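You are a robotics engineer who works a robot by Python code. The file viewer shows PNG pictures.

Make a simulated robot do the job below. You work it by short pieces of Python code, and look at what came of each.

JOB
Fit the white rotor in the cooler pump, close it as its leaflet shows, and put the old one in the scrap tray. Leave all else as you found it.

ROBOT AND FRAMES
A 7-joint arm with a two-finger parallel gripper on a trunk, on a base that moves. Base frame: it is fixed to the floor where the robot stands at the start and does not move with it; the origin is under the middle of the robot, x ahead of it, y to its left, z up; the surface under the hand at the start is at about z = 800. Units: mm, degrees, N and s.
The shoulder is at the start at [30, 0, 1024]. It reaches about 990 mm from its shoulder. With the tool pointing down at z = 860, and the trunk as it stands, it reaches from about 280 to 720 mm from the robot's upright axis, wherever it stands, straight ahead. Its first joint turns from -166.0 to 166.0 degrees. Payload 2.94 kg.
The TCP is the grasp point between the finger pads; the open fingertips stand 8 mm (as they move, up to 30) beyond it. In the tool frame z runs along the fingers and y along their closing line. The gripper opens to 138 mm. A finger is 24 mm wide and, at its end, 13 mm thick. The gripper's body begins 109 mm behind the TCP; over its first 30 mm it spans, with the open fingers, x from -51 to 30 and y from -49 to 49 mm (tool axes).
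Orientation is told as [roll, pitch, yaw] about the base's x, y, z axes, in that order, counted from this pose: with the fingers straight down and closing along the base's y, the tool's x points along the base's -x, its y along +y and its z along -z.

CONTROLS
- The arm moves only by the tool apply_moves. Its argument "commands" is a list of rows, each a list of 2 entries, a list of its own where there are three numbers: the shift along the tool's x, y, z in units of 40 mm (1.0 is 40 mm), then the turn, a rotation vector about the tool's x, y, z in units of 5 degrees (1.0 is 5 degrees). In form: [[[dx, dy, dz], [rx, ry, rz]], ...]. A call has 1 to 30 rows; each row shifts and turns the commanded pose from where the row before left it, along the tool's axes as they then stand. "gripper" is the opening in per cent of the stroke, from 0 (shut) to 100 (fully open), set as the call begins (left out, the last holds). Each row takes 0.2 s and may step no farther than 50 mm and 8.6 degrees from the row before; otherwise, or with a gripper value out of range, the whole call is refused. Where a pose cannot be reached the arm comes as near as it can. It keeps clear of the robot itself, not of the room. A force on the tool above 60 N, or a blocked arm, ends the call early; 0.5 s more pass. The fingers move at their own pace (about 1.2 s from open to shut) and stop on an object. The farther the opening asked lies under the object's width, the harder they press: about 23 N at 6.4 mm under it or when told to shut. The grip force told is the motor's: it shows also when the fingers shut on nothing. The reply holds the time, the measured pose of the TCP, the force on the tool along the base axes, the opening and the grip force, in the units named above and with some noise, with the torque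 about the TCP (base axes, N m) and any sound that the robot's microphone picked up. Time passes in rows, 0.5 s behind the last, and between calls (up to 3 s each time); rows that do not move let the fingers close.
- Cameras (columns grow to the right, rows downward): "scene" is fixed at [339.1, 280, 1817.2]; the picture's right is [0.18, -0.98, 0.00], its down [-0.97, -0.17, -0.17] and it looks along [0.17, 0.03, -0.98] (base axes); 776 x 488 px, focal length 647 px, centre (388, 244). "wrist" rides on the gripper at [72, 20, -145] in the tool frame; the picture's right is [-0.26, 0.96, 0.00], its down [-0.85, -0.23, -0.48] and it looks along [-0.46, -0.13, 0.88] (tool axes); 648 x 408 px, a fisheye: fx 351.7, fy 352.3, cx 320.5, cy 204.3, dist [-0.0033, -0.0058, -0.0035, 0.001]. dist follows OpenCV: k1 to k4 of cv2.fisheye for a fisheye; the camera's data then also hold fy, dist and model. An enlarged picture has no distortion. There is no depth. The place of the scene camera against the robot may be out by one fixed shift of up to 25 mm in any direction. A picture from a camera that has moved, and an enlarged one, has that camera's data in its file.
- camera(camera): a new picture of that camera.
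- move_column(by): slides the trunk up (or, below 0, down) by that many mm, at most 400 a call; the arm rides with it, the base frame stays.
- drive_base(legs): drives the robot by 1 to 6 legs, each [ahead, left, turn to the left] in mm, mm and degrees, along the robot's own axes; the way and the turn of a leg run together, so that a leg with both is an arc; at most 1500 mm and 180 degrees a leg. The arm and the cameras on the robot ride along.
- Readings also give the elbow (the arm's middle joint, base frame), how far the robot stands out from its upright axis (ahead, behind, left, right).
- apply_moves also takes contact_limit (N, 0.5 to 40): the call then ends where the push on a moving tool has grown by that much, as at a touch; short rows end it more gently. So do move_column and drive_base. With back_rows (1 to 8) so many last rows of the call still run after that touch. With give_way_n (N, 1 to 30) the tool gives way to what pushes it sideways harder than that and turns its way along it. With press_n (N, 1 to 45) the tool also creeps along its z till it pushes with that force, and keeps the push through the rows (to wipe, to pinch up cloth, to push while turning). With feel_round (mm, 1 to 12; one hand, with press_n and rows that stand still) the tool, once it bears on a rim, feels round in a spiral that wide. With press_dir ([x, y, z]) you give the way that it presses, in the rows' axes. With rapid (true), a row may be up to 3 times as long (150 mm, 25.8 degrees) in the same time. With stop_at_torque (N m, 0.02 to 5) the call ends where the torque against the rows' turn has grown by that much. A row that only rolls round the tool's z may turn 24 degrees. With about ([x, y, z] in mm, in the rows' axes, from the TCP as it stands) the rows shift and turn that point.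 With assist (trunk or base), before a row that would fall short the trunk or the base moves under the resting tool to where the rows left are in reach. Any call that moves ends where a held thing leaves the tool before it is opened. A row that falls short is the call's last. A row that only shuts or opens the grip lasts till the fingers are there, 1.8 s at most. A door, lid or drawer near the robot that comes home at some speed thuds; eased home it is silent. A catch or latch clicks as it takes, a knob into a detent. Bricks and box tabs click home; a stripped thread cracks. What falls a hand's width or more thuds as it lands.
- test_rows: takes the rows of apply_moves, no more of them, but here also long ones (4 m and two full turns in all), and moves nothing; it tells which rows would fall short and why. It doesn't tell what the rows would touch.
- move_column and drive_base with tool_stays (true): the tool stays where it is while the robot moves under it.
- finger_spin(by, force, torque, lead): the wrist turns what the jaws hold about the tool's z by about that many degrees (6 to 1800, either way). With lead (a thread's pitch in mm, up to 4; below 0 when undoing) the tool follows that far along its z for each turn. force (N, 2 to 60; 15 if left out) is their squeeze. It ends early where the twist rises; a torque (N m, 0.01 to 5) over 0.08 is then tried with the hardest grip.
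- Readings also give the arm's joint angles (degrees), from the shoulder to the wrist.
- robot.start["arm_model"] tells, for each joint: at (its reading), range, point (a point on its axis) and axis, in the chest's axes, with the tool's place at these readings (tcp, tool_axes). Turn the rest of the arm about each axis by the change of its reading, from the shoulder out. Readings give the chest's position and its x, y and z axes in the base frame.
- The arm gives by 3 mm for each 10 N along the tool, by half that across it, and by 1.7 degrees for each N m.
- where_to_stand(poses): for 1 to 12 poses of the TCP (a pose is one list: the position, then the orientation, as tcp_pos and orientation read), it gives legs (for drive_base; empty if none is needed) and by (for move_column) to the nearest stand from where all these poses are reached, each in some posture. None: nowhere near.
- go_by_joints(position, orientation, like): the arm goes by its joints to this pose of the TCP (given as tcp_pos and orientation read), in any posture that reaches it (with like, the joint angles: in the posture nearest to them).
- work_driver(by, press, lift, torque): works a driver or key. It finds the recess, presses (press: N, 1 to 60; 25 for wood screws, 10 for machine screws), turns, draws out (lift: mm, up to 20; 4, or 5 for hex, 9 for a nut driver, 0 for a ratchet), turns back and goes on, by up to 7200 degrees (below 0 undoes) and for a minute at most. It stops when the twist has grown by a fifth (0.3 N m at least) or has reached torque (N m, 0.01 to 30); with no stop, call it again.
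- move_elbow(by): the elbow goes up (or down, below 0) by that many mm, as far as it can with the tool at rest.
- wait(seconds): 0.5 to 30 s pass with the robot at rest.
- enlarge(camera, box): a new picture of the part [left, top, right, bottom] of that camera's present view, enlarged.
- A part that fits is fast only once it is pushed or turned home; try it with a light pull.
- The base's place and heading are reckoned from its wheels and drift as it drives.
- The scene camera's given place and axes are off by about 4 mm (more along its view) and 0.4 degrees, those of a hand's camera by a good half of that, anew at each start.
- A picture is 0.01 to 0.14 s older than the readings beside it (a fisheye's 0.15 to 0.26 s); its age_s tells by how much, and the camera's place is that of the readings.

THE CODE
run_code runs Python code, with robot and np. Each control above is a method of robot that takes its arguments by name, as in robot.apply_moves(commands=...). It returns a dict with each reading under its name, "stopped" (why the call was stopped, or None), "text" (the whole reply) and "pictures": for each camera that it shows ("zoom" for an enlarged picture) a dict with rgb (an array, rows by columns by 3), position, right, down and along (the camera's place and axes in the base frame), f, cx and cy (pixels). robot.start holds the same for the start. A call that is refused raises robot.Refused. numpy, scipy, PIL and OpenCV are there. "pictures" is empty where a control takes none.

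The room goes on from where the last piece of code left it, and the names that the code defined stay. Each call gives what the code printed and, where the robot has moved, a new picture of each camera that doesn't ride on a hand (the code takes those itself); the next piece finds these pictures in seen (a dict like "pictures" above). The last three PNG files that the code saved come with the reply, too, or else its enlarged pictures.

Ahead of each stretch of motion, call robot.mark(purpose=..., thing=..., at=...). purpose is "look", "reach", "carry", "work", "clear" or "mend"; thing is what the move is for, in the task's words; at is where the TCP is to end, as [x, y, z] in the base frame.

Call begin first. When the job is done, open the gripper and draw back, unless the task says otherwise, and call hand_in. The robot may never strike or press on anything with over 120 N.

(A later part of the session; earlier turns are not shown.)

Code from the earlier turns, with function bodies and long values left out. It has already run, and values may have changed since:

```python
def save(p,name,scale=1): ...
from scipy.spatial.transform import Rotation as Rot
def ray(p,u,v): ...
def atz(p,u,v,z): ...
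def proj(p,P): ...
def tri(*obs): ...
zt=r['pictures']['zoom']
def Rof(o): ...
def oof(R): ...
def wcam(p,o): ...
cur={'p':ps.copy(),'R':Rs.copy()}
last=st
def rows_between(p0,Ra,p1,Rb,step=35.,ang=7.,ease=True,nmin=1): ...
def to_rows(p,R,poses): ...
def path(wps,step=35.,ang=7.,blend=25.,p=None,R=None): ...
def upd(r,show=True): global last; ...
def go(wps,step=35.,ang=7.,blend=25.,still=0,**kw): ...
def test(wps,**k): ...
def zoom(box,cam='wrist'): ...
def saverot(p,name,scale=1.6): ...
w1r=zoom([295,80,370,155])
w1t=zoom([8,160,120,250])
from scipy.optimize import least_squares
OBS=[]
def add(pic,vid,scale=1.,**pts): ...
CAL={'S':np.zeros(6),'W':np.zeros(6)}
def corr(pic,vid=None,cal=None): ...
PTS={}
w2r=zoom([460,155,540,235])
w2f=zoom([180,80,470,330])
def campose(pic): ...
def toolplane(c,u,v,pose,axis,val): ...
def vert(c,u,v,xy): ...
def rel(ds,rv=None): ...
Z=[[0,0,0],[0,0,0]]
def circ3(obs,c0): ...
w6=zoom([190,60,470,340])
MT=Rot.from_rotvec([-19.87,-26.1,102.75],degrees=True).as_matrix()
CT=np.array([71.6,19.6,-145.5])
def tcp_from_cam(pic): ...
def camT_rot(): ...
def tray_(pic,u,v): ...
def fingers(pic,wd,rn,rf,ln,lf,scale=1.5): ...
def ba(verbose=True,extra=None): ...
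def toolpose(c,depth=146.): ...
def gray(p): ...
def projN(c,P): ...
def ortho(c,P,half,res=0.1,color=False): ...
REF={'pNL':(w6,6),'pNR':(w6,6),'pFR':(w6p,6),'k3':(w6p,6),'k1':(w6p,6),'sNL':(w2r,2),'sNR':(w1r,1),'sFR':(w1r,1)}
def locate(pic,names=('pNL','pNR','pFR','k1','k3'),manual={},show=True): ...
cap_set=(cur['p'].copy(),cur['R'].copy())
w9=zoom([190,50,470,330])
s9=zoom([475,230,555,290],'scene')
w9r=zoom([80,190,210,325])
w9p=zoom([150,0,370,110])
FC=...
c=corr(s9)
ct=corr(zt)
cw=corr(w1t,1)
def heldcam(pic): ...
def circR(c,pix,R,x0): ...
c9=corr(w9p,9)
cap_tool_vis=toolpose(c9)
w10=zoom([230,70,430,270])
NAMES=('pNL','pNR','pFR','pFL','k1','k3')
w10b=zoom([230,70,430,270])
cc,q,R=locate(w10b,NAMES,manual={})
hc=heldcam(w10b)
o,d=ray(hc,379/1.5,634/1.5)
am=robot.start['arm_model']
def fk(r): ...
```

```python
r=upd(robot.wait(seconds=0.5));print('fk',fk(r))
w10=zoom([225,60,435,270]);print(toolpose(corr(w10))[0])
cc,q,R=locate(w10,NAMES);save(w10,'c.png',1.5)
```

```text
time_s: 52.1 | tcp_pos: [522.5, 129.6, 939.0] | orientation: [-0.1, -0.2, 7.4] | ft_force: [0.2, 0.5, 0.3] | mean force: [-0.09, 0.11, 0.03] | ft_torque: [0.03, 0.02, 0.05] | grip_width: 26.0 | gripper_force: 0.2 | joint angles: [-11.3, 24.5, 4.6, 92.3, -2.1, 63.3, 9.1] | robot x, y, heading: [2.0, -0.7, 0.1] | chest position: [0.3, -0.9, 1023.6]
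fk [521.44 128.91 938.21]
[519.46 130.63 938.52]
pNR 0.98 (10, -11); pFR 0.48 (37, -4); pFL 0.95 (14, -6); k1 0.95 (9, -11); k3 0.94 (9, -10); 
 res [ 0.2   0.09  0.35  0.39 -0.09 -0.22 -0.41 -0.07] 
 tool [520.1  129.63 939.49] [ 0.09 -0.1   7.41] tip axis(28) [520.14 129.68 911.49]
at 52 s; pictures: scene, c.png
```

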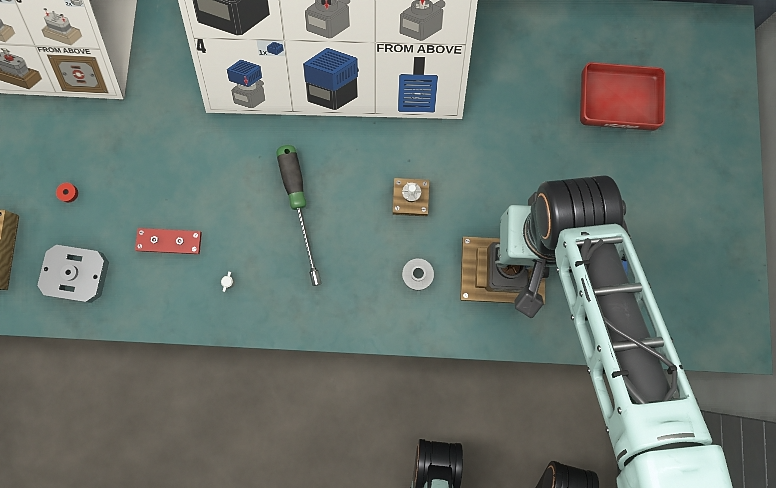

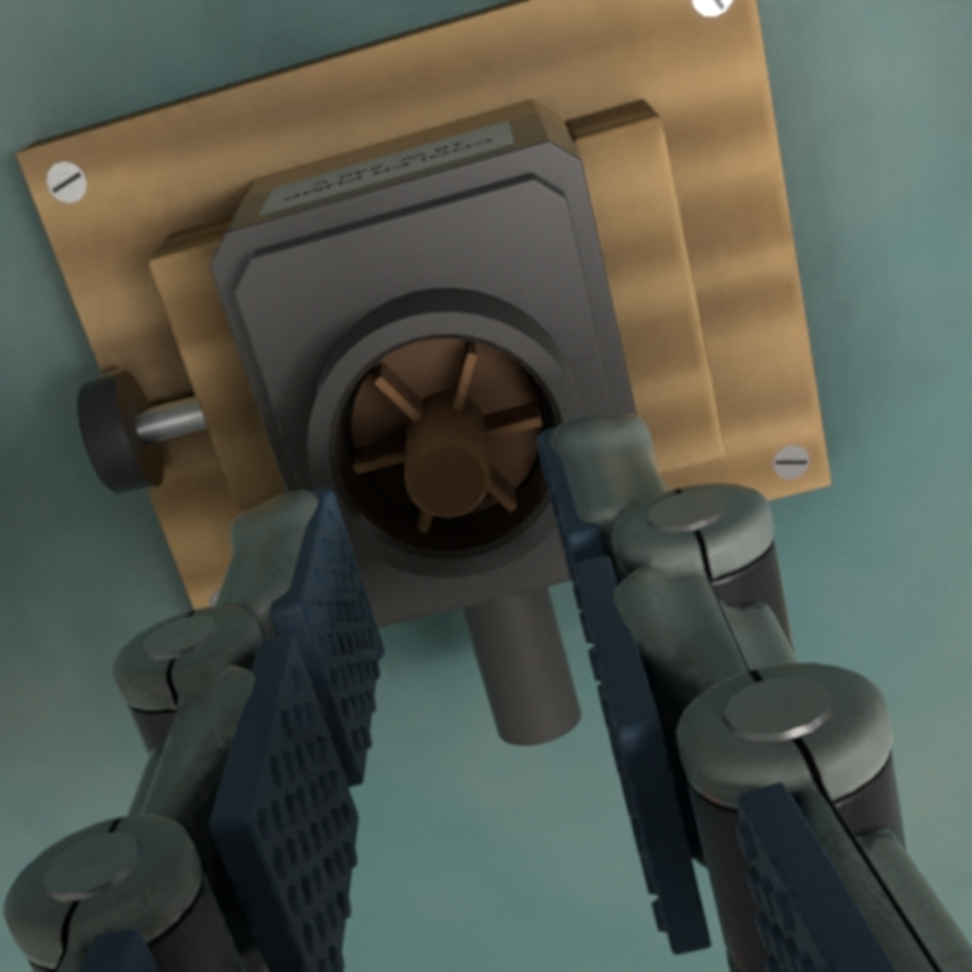

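```python
robot.mark(purpose='reach',thing='old rotor',at=[521,128.6,907])
r=go([(cur['p']+[-0.6,-0.8,-32.0],None)],step=10,still=1);print('fk',fk(r))
w11=zoom([215,60,455,280]);cc,q,R=locate(w11,NAMES)
if abs(q[1]-128.5)<1.5 and abs(q[0]-520)<2 and 905.5<q[2]<908.8:
    r=upd(robot.apply_moves(commands=[Z],gripper=0));print('fk',fk(r))
    w11=zoom([215,60,455,280]);cc,q,R=locate(w11,NAMES)
old_grip=(q.copy(),R.copy())
save(w11,'c.png',1.5)
```

```text
time_s: 53.6 | tcp_pos: [519.4, 129.8, 908.4] | orientation: [-0.1, -0.2, 7.4] | ft_force: [0.7, -0.3, 1.6] | ft_torque: [-0.05, 0.0, 0.0] | grip_width: 26.0 | gripper_force: 0.1 | joint angles: [-11.4, 26.3, 4.5, 95.1, -2.4, 58.7, 9.3] | joints allow a turn about the tool's z of: [210.0, -220.0] | robot x, y, heading: [2.0, -0.7, 0.1] | chest position: [0.1, -0.9, 1023.6]
fk [519.86 128.47 906.52]
pNL 0.81 (-18, 2); pNR 0.98 (-16, 3); pFR 0.16 (-5, 11); pFL 0.85 (-20, 3); k1 0.95 (-16, 2); k3 0.97 (-17, 1); 
 res [ 0.18 -0.13  0.1   0.09  0.15 -0.34 -0.07  0.2  -0.3   0.01] 
 tool [518.3  129.45 907.82] [ 0.11 -0.08  7.41] tip axis(28) [518.33 129.5  879.82]
time_s: 54.4 | tcp_pos: [518.3, 130.0, 905.7] | orientation: [-0.1, -0.1, 7.4] | ft_force: [0.1, -0.1, 0.3] | mean force: [0.15, -0.09, 0.85] | ft_torque: [0.01, -0.01, -0.02] | grip_width: 11.9 | gripper_force: 22.7 | joint angles: [-11.4, 26.3, 4.5, 95.2, -2.4, 58.6, 9.3] | joints allow a turn about the tool's z of: [210.0, -220.0] | robot x, y, heading: [2.0, -0.7, 0.1] | chest position: [0.3, -0.9, 1023.6]
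fk [519.8  128.43 905.97]
pNL 0.81 (-8, -17); pNR 0.98 (-5, -16); pFR 0.41 (-40, 2); pFL 0.86 (-9, -16); k1 0.95 (-6, -16); k3 0.97 (-7, -17); 
 res [ 0.08 -0.25  0.1   0.25  0.03 -0.14  0.01  0.11 -0.24 -0.02] 
 tool [518.31 129.51 906.87] [ 0.1  -0.05  7.42] tip axis(28) [518.32 129.56 878.87]
at 54 s; pictures: scene, c.png
```

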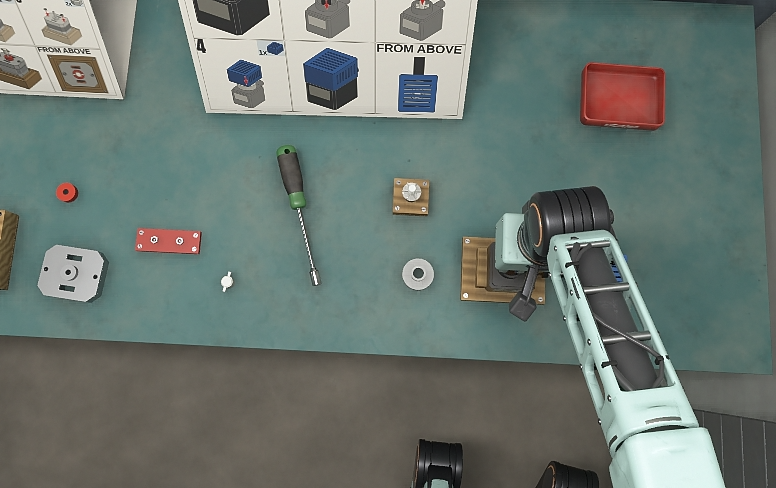

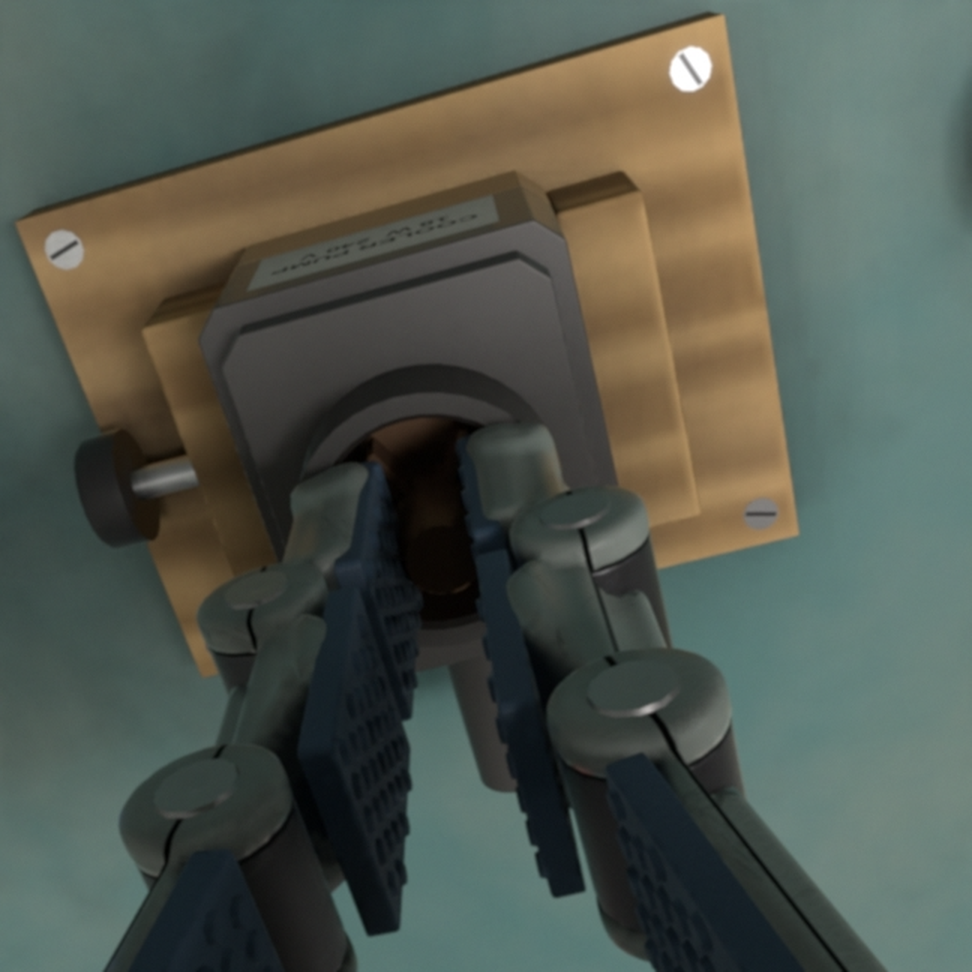

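```python
FKO=np.array([1.4,-0.9,-1.1])
_upd=upd
def upd(r,show=True):
    _upd(r,show);cur['p']=fk(r)-FKO
    if show: print('  est',cur['p'])
    return r
upd(last,False)
robot.mark(purpose='work',thing='old rotor: pull it out of the pump',at=[519,129,975])
r=upd(robot.apply_moves(commands=rel([(0,0,2)]*3+[(0,0,3)]*4+[(0,0,4)]*4+[(0,0,6),(0,0,8),(0,0,10),(0,0,10)])))
w12=zoom([215,60,455,280]);cc,q,R=locate(w12,NAMES);save(w12,'c.png',1.5)
for pit in (-30,-40,-50,-60):
    R=Rof((0,pit,3));tip=np.array([858,-19,812.]);p=tip-R[:,2]*78
    print(pit,p);test([((700,20,975),(0,pit*.7,3)),(p+[0,0,50],(0,pit,3)),(p,None)])
```

```text
time_s: 57.9 | tcp_pos: [519.8, 127.8, 974.7] | orientation: [-0.1, -0.2, 7.4] | ft_force: [0.1, 0.1, -0.3] | ft_torque: [-0.02, 0.03, 0.02] | grip_width: 11.9 | gripper_force: 22.6 | joint angles: [-11.1, 22.4, 4.7, 89.3, -2.0, 68.3, 8.8] | joints allow a turn about the tool's z of: [210.0, -220.0] | robot x, y, heading: [2.0, -0.7, 0.1] | chest position: [0.3, -0.9, 1023.6]
  est [519.32 127.98 975.34]
pNL 0.82 (2, 2); pNR 0.98 (1, 5); pFR 0.91 (-1, 3); pFL 0.94 (1, 2); k1 0.92 (-1, 3); k3 0.92 (0, 1); 
 res [ 0.05  0.21  0.33  0.1  -0.07 -0.03  0.16  0.19 -0.04 -0.37 -0.36 -0.1 ] 
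 tool [518.39 127.95 974.98] [ 0.03 -0.11  7.43] tip axis(28) [518.44 127.98 946.98]
-30 [819.05 -21.04 879.55]
every row is in reach
-40 [807.93 -21.62 871.75]
every row is in reach
-50 [798.33 -22.13 862.14]
every row is in reach
-60 [790.54 -22.54 851.  ]
every row is in reach
at 58 s; pictures: scene, c.png
```

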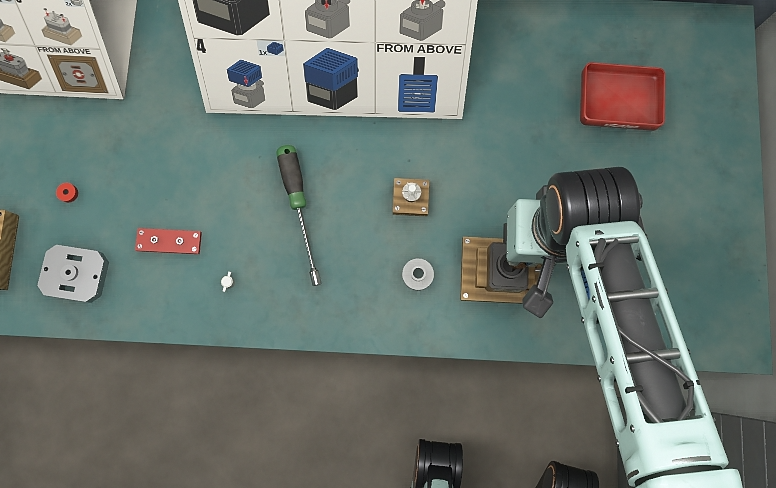

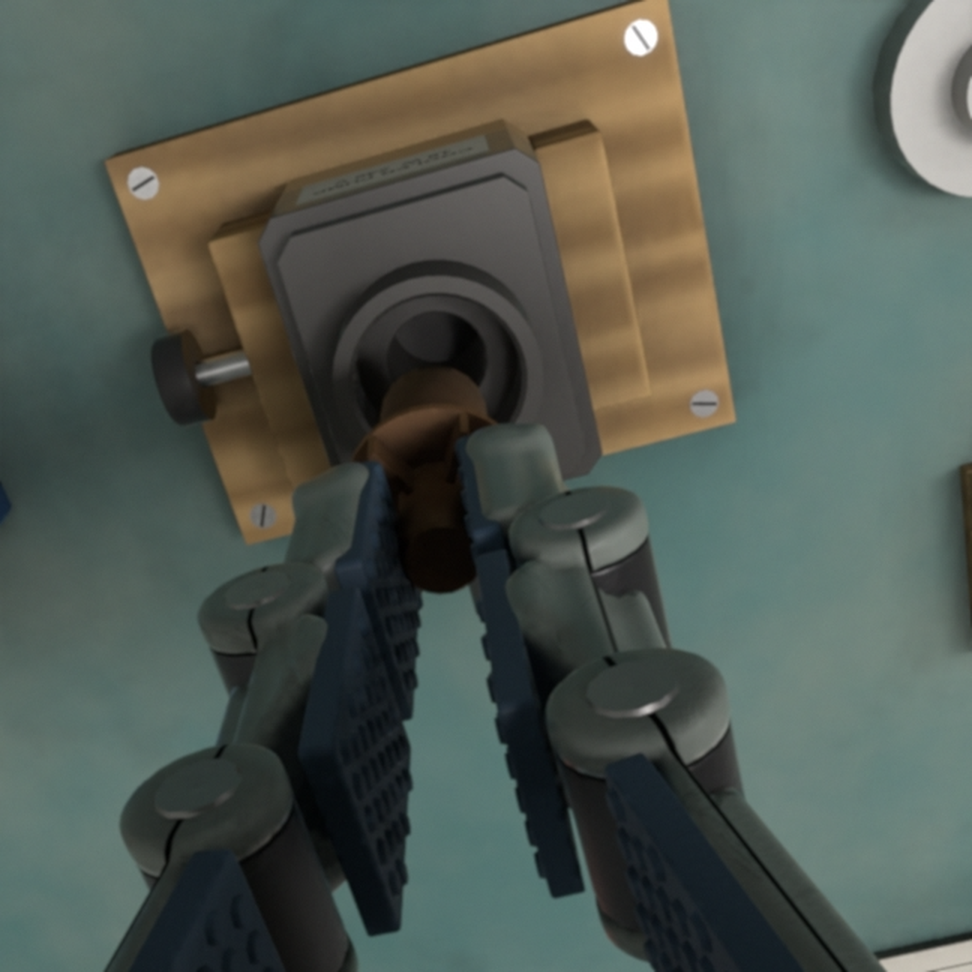

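```python
w12z=zoom([280,110,370,200]);save(w12z,'c.png',1.5)
hc=heldcam(w12);o,d=ray(hc,424/1.5,369/1.5);print('magnet bottom edge',o+d*(8.4-o[0])/d[0])
c9=corr(w9r,9)
print('stand hole',[np.linalg.norm(atz(c9,u/1.5,v/1.5,817.3)[:2]-[610.6,292.2]) for u,v in[(512,372),(635,465),(441,415),(612,510)]])
def axdist(c,u,v,xy):
    o,d=ray(c,u/1.5,v/1.5);n=np.cross(d,[0,0,1]);n/=np.linalg.norm(n);return (np.r_[xy,0]-o)@n
print('magnet radius',axdist(c9,410,458,[610.6,292.2]),axdist(c9,583,547,[610.6,292.2]))
print('disk radius',axdist(c9,262,538,[610.6,292.2]),axdist(c9,548,688,[610.6,292.2]))
for pit in (0,-10,-20):
    R=Rof((0,pit,3));tip=np.array([835,-19,805.]);p=tip-R[:,2]*78
    print(pit,p);test([((700,20,950),(0,pit*.7,3)),(p+[0,0,40],(0,pit,3)),(p,None)])
```

```text
magnet bottom edge [ 8.4   0.17 74.7 ]
stand hole [np.float64(10.479869174771924), np.float64(10.534393968460918), np.float64(10.308347028485178), np.float64(10.554967500885978)]
magnet radius -9.299732016335904 9.87734233661217
disk radius -14.497159043459396 14.839196741740666
0 [835. -19. 883.]
would fall short: row 9, 10, 11, 12 (row 9: the arm is stretched; short by 34.0 mm and 0.0 degrees; no clear posture reaches the last pose from here; it does with the base 200.0 mm ahead and 0.0 to the left; with assist the robot looks for a place from which the rows are in reach)
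-10 [821.47 -19.71 881.82]
would fall short: row 10, 11 (row 10: the arm is stretched; short by 34.0 mm and 1.0 degrees; no clear posture reaches the last pose from here; it does with the base 100.0 mm ahead and 0.0 to the left; it does with the tool turned by [2.0, -30.0, 0.0] degrees about the base axes; with assist the robot looks for a place from which the rows are in reach)
-20 [808.36 -20.4  878.3 ]
every row is in reach
at 58 s; pictures: scene, c.png
```

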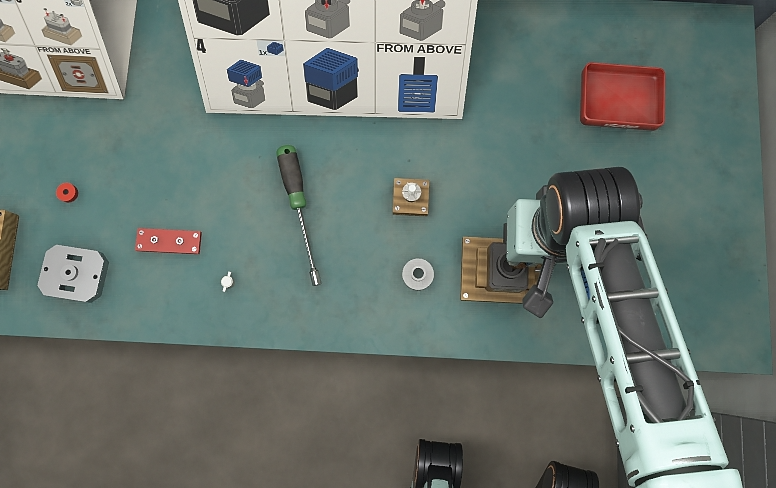

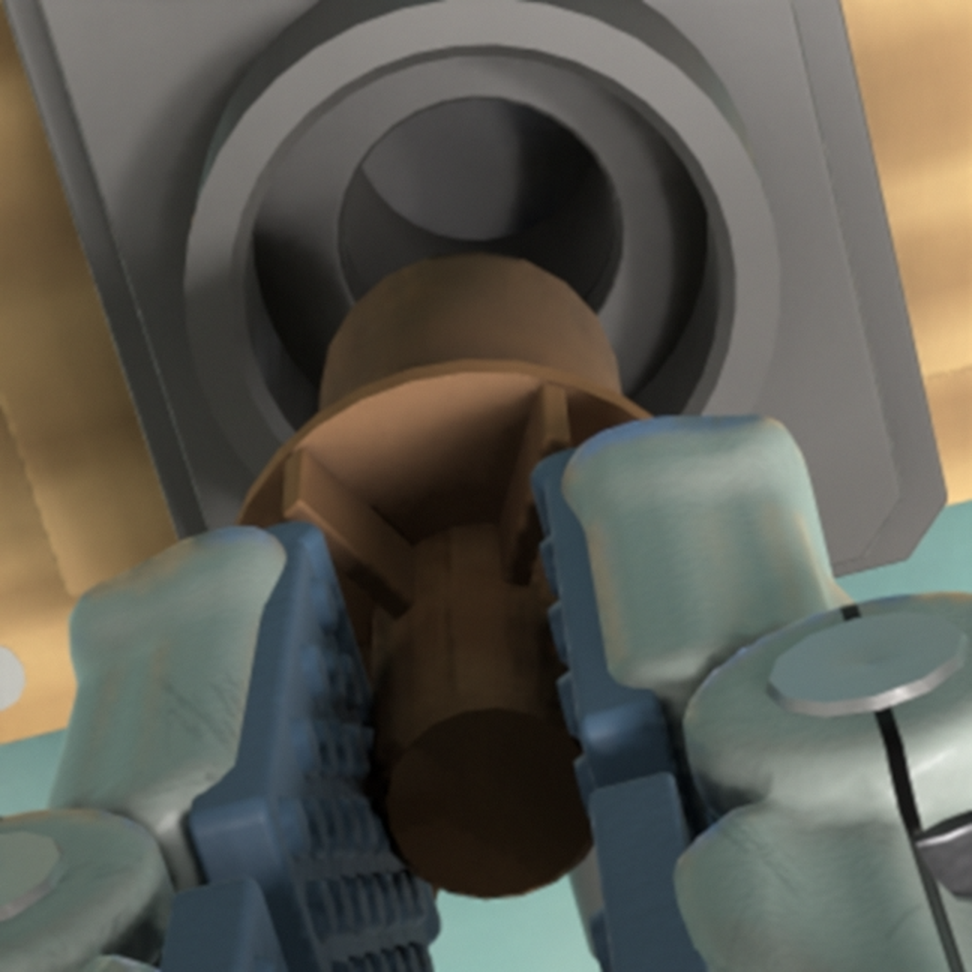

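```python
R=Rof((0,-50,4));tip=np.array([865,-17,810.5]);p=tip-R[:,2]*76;print(p)
robot.mark(purpose='carry',thing='old rotor to the scrap tray',at=[float(x) for x in p])
wp=[((680,40,965),(0,-28,5)),(p+[0,0,60],(0,-50,4)),(p+[0,0,14],None)]
test(wp,step=30)
r=go(wp,step=30,blend=35)
w13=zoom([190,40,470,280]);save(w13,'a.png',1.5)
r=upd(robot.apply_moves(commands=rel([(0,0,-2)]*11),contact_limit=2))
w13=zoom([190,40,470,280]);save(w13,'c.png',1.5)
s13=zoom([560,45,690,145],'scene');save(s13,'b.png',1.5)
```

```text
[806.92 -21.06 859.35]
every row is in reach
time_s: 61.3 | tcp_pos: [807.5, -20.8, 872.3] | orientation: [-0.3, -49.7, 4.3] | ft_force: [-1.1, -0.2, -0.8] | ft_torque: [-0.02, -0.02, -0.01] | grip_width: 11.9 | gripper_force: 23.3 | joint angles: [10.8, 46.6, 11.1, 84.4, 1.3, 0.3, -12.1] | joints allow a turn about the tool's z of: [340.0, -320.0] | robot x, y, heading: [2.0, -0.7, 0.1] | chest position: [0.3, -0.9, 1023.6]
  est [806.41 -20.88 872.68]
time_s: 63.5 | tcp_pos: [809.0, -18.6, 859.3] | orientation: [-0.2, -49.5, 4.1] | ft_force: [0.5, 0.1, -0.7] | ft_torque: [0.02, 0.02, 0.01] | grip_width: 11.9 | gripper_force: 23.3 | joint angles: [10.6, 47.9, 11.0, 84.3, 1.2, -0.7, -12.2] | joints allow a turn about the tool's z of: [330.0, -260.0] | robot x, y, heading: [2.0, -0.7, 0.1] | chest position: [0.4, -0.9, 1023.5] | stopped in row 8: the force on the tool changed by as much as was asked; the commanded pose now lies on the row's line, as far along as the tool got
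  est [806.71 -19.55 859.39]
at 63 s; pictures: scene, a.png, c.png, b.png
```

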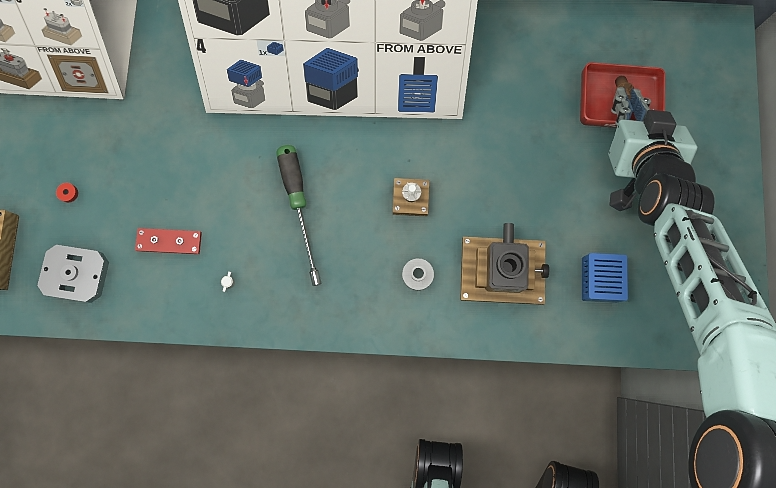

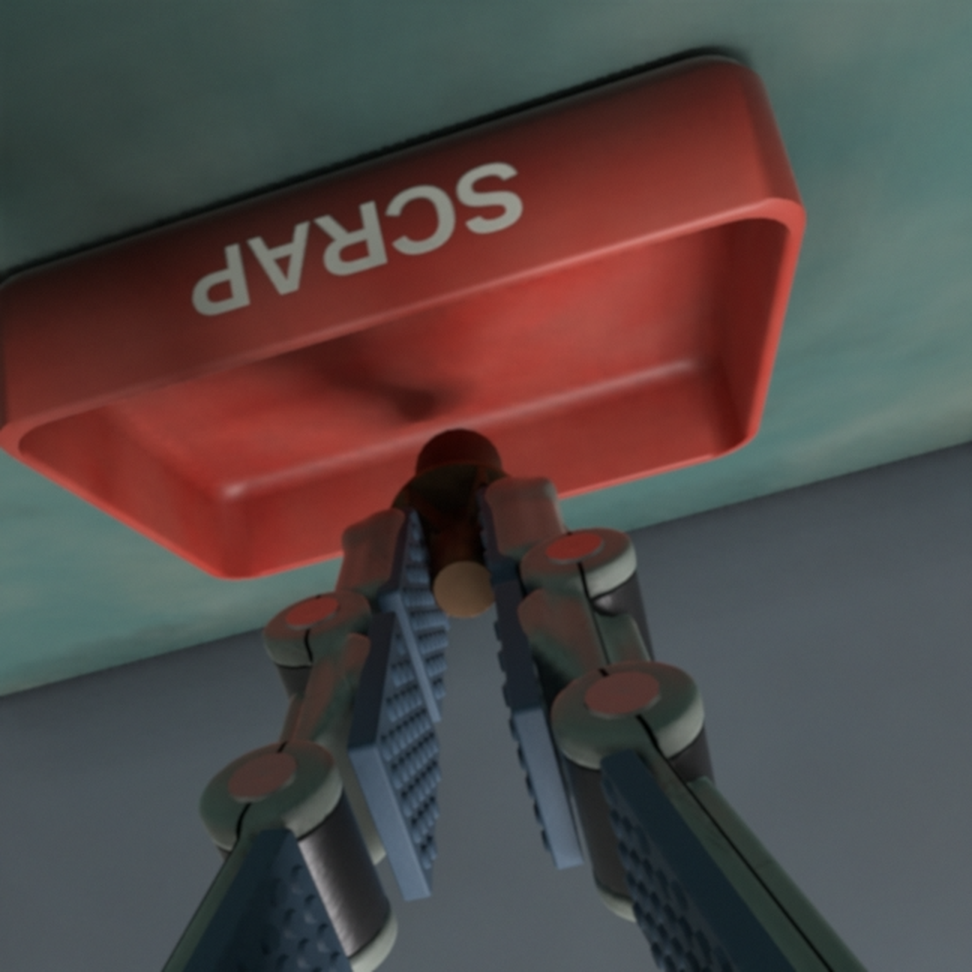

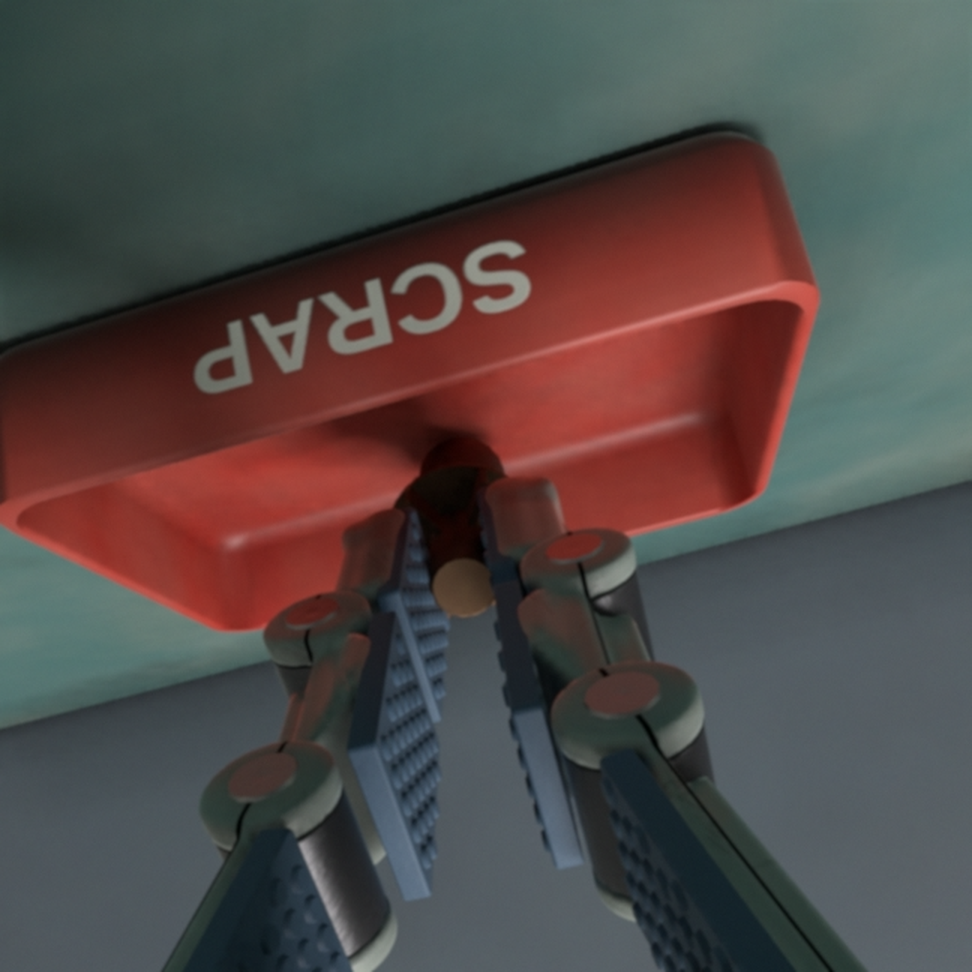

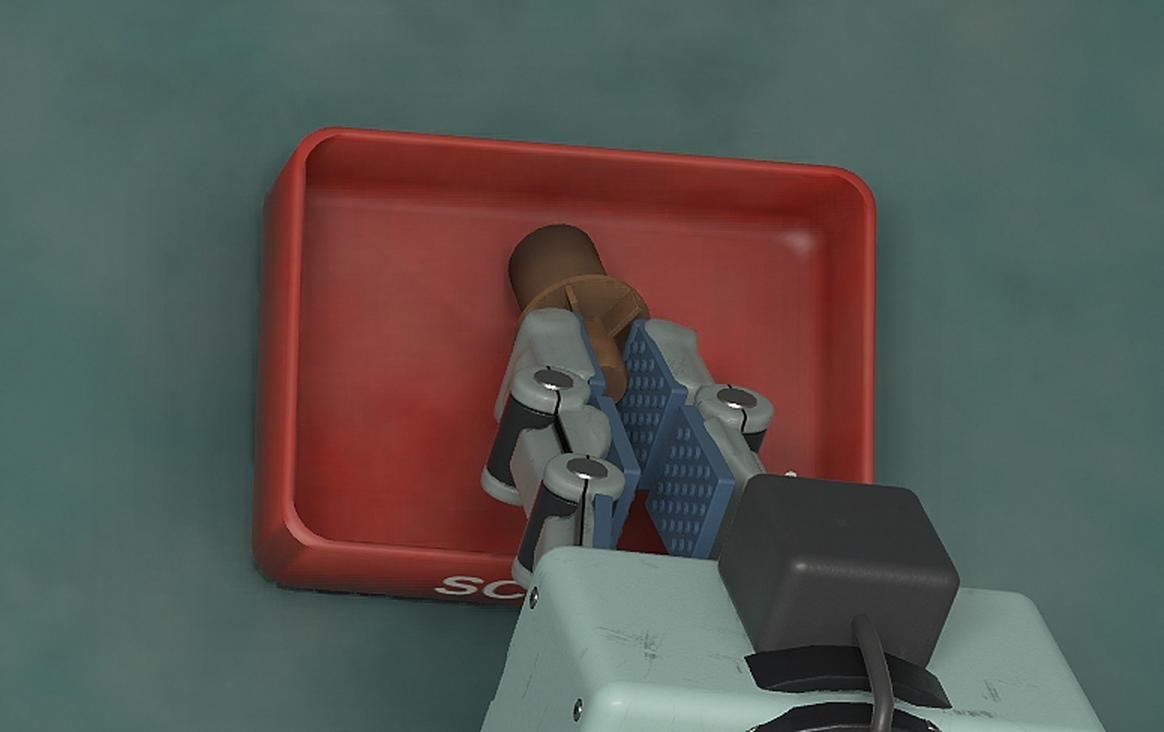

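```python
wp=[((775,-10,925),(0,-42,4)),((610.6,292.2,918),(0,0,7.3))]
test(wp,step=35)
robot.mark(purpose='clear',thing='old rotor',at=[775,-10,925])
r=upd(robot.apply_moves(commands=[Z],gripper=23))
robot.mark(purpose='reach',thing='white rotor',at=[610.6,292.2,884.5])
r=go(wp,step=35,blend=35,still=1)
w14=zoom([235,70,415,250]);save(w14,'c.png',1.5)
REF['sNL']=(w9r,9);REF['sNR']=(w9r,9);REF['sFR']=(w9r,9)
SN=('sNL','sNR','sFR')
cc,q,R=locate(w14,SN)
s14=zoom([560,45,690,145],'scene');save(s14,'b.png',1.)
s14p=zoom([475,230,555,290],'scene');save(s14p,'a.png',1.5)
```

```text
every row is in reach
time_s: 64.2 | tcp_pos: [809.2, -19.1, 859.6] | orientation: [-0.2, -50.1, 4.1] | ft_force: [0.2, 0.8, 0.4] | mean force: [0.21, 0.37, -0.14] | ft_torque: [-0.01, 0.0, 0.03] | grip_width: 31.8 | gripper_force: 0.0 | joint angles: [11.0, 47.9, 11.5, 84.6, 1.0, -1.5, -12.3] | joints allow a turn about the tool's z of: [330.0, -260.0] | robot x, y, heading: [2.0, -0.7, 0.1] | chest position: [0.3, -0.9, 1023.6]
  est [807.24 -19.51 860.61]
time_s: 67.7 | tcp_pos: [609.4, 290.3, 918.8] | orientation: [-0.1, 0.2, 7.3] | ft_force: [-0.2, -0.5, 0.4] | ft_torque: [0.04, 0.01, 0.01] | grip_width: 31.8 | gripper_force: 0.2 | joint angles: [-26.3, 50.6, 0.6, 50.8, -0.4, 78.7, 19.5] | joints allow a turn about the tool's z of: [170.0, -210.0] | robot x, y, heading: [2.0, -0.7, 0.1] | chest position: [0.3, -0.9, 1023.6]
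  est [609.48 290.66 919.11]
sNL 0.9 (2, -5); sNR 0.85 (3, -4); sFR 0.9 (2, -4); 
 res [-0.17 -0.18  0.12  0.21  0.03 -0.01] 
 tool [609.59 290.82 918.75] [0.09 0.2  7.26] tip axis(28) [609.48 290.86 890.75]
at 68 s; pictures: scene, c.png, b.png, a.png
```

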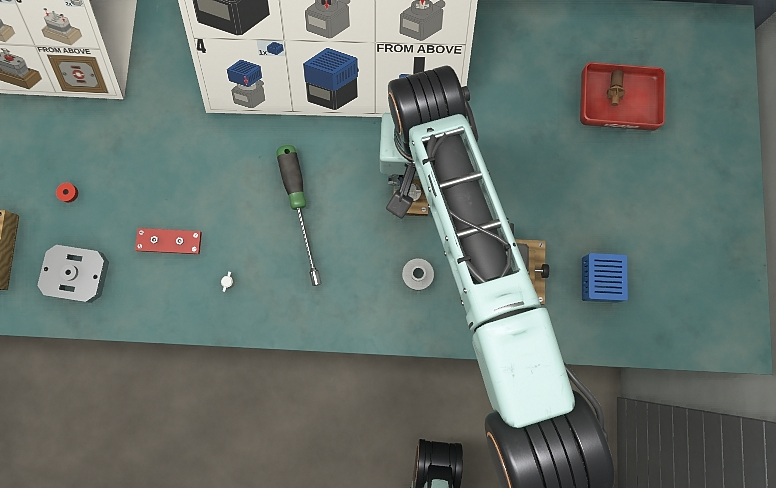

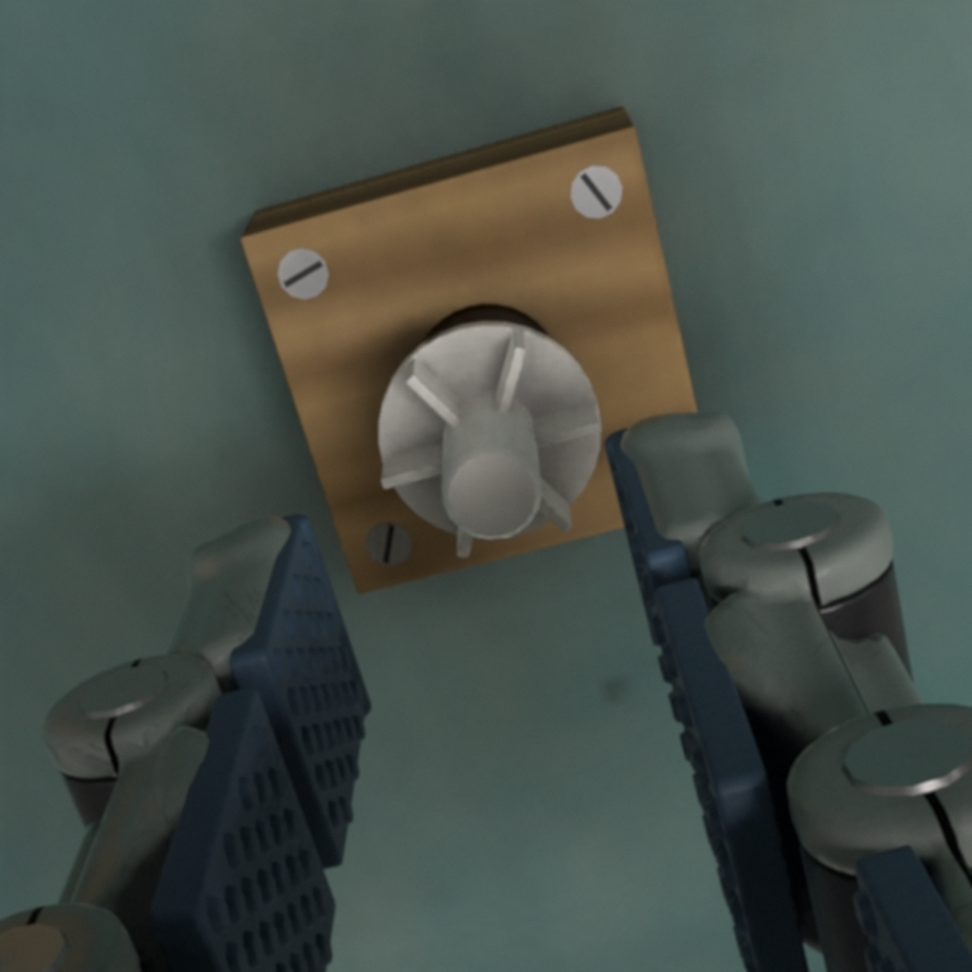

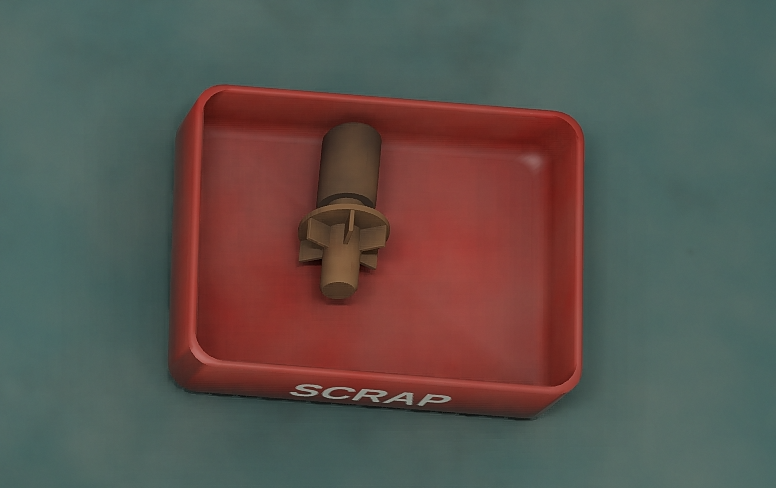

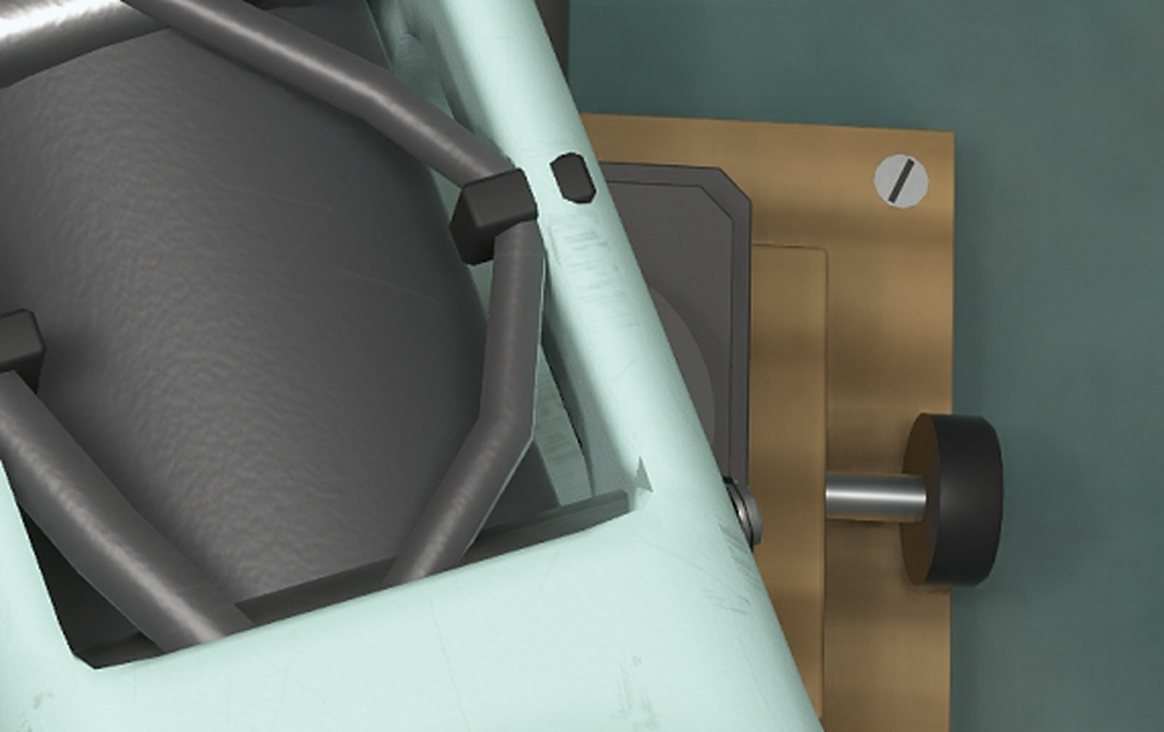

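```python
print('stem top',atz(cc,492/1.5,494/1.5,865.6))
robot.mark(purpose='reach',thing='white rotor',at=[610.6,292.2,884.5])
r=go([(cur['p']+np.array([610.5,292.1,884.4])-q,(-0.15,0.,7.3))],step=10,still=1)
w15=zoom([235,70,415,250]);cc,q,R=locate(w15,SN)
if abs(q[1]-292.2)<1.0 and abs(q[0]-610.6)<2 and 883.3<q[2]<885.4:
    r=upd(robot.apply_moves(commands=[Z],gripper=0))
    w15=zoom([235,70,415,250]);cc,q,R=locate(w15,SN)
save(w15,'c.png',1.5)
```

```text
stem top [610.31 292.16 865.6 ]
time_s: 69.3 | tcp_pos: [612.8, 291.8, 882.4] | orientation: [0.0, 0.2, 7.3] | ft_force: [0.2, -0.3, -0.3] | ft_torque: [0.02, 0.01, 0.0] | grip_width: 31.9 | gripper_force: 0.0 | joint angles: [-26.3, 52.3, 0.6, 53.4, -0.4, 74.4, 19.6] | joints allow a turn about the tool's z of: [170.0, -210.0] | robot x, y, heading: [2.0, -0.7, 0.1] | chest position: [0.3, -0.9, 1023.6]
  est [611.37 291.82 884.  ]
sNL 0.88 (2, 10); sNR 0.85 (3, 9); sFR 0.74 (2, 10); 
 res [ 0.16 -0.11 -0.22  0.39  0.08 -0.23] 
 tool [610.83 292.49 883.05] [0.15 0.19 7.27] tip axis(28) [610.73 292.55 855.05]
at 69 s; pictures: scene, c.png
```

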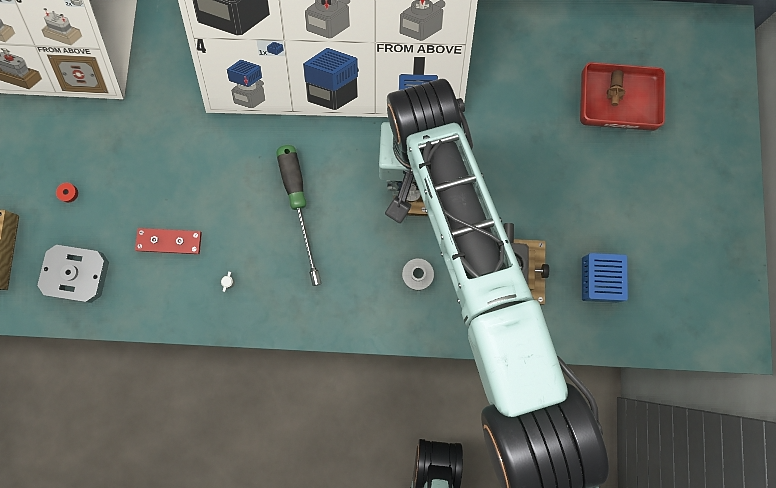

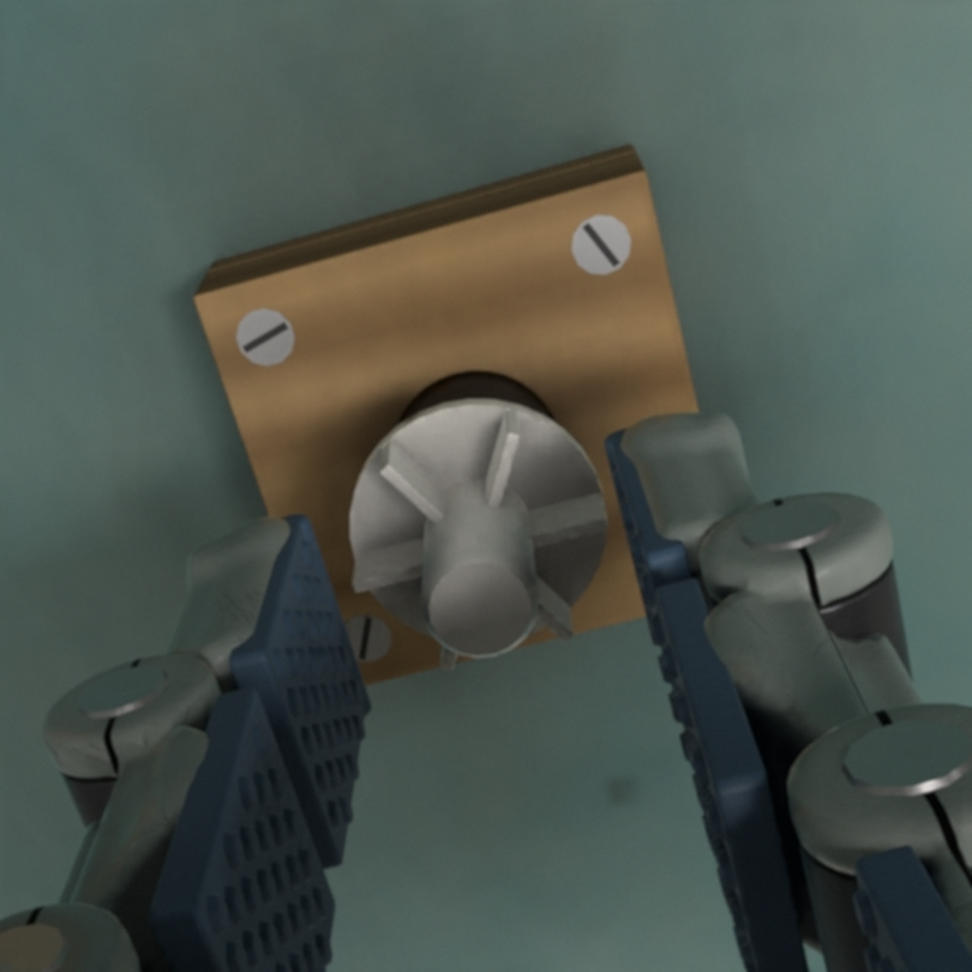

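```python
r=upd(robot.apply_moves(commands=rel([(0,0,1.5)])))
r=upd(robot.apply_moves(commands=[Z],gripper=0))
w15=zoom([235,70,415,250]);cc,q,R=locate(w15,SN);new_grip=(q.copy(),R.copy());save(w15,'a.png',1.5)
if 10<r['grip_width']<13.5:
    robot.mark(purpose='carry',thing='white rotor to the pump',at=[520,128.5,908.5])
    x,y,_=cur['p']
    rows=rel([(0,0,3),(0,0,5),(0,0,7),(0,0,10)])
    rows+=path([((x,y,975),None),((520,128.5,975),(-0.15,0,7.3)),((520,128.5,963),None)],step=28,blend=30,p=cur['p']+[0,0,25])+[Z]
    r=upd(robot.apply_moves(commands=rows))
    w16=zoom([215,60,455,280]);cc,q,R=locate(w16,NAMES);save(w16,'b.png',1.5)
    w16z=zoom([280,110,370,200]);save(w16z,'c.png',1.5)
```

```text
time_s: 69.7 | tcp_pos: [613.0, 292.8, 884.5] | orientation: [0.0, 0.1, 7.3] | ft_force: [-0.1, -0.3, 0.5] | ft_torque: [0.01, 0.01, -0.04] | grip_width: 31.9 | gripper_force: 0.1 | joint angles: [-26.3, 52.2, 0.6, 53.3, -0.4, 74.6, 19.6] | joints allow a turn about the tool's z of: [170.0, -210.0] | robot x, y, heading: [2.0, -0.7, 0.1] | chest position: [0.3, -0.9, 1023.6]
  est [611.26 291.75 885.74]
time_s: 70.5 | tcp_pos: [611.9, 290.7, 884.7] | orientation: [0.0, 0.1, 7.3] | ft_force: [0.0, -0.1, 0.5] | mean force: [-0.19, 0.13, -0.2] | ft_torque: [-0.01, 0.03, -0.02] | grip_width: 11.9 | gripper_force: 23.2 | joint angles: [-26.3, 51.9, 0.6, 53.7, -0.4, 74.4, 19.6] | joints allow a turn about the tool's z of: [170.0, -210.0] | robot x, y, heading: [2.0, -0.7, 0.1] | chest position: [0.3, -0.9, 1023.6]
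  est [610.67 291.48 886.73]
sNL 0.88 (10, 5); sNR 0.85 (11, 5); sFR 0.38 (12, 39); 
 res [-0.08 -0.18  0.1   0.23] 
 tool [610.09 292.32 885.42] [ 0.1  -0.01  7.3 ] tip axis(28) [610.09 292.37 857.42]
time_s: 74.2 | tcp_pos: [520.5, 130.1, 961.3] | orientation: [0.0, 0.1, 7.3] | ft_force: [0.2, -0.4, -0.9] | ft_torque: [0.01, 0.01, -0.02] | grip_width: 11.9 | gripper_force: 23.2 | joint angles: [-15.4, 23.1, -0.7, 90.3, 0.4, 66.7, 7.3] | joints allow a turn about the tool's z of: [210.0, -220.0] | robot x, y, heading: [2.0, -0.7, 0.1] | chest position: [0.3, -0.9, 1023.6]
  est [518.85 130.57 962.79]
pNL 0.82 (5, -4); pNR 0.98 (6, -6); pFR 0.93 (5, -6); pFL 0.95 (6, -4); k1 0.93 (5, -6); k3 0.93 (5, -6); 
 res [ 0.25 -0.    0.05  0.28 -0.1  -0.23  0.16  0.01 -0.08 -0.04 -0.27  0.02] 
 tool [518.67 129.41 961.58] [0.11 0.09 7.25] tip axis(28) [518.62 129.46 933.58]
at 74 s; pictures: scene, a.png, b.png, c.png
```

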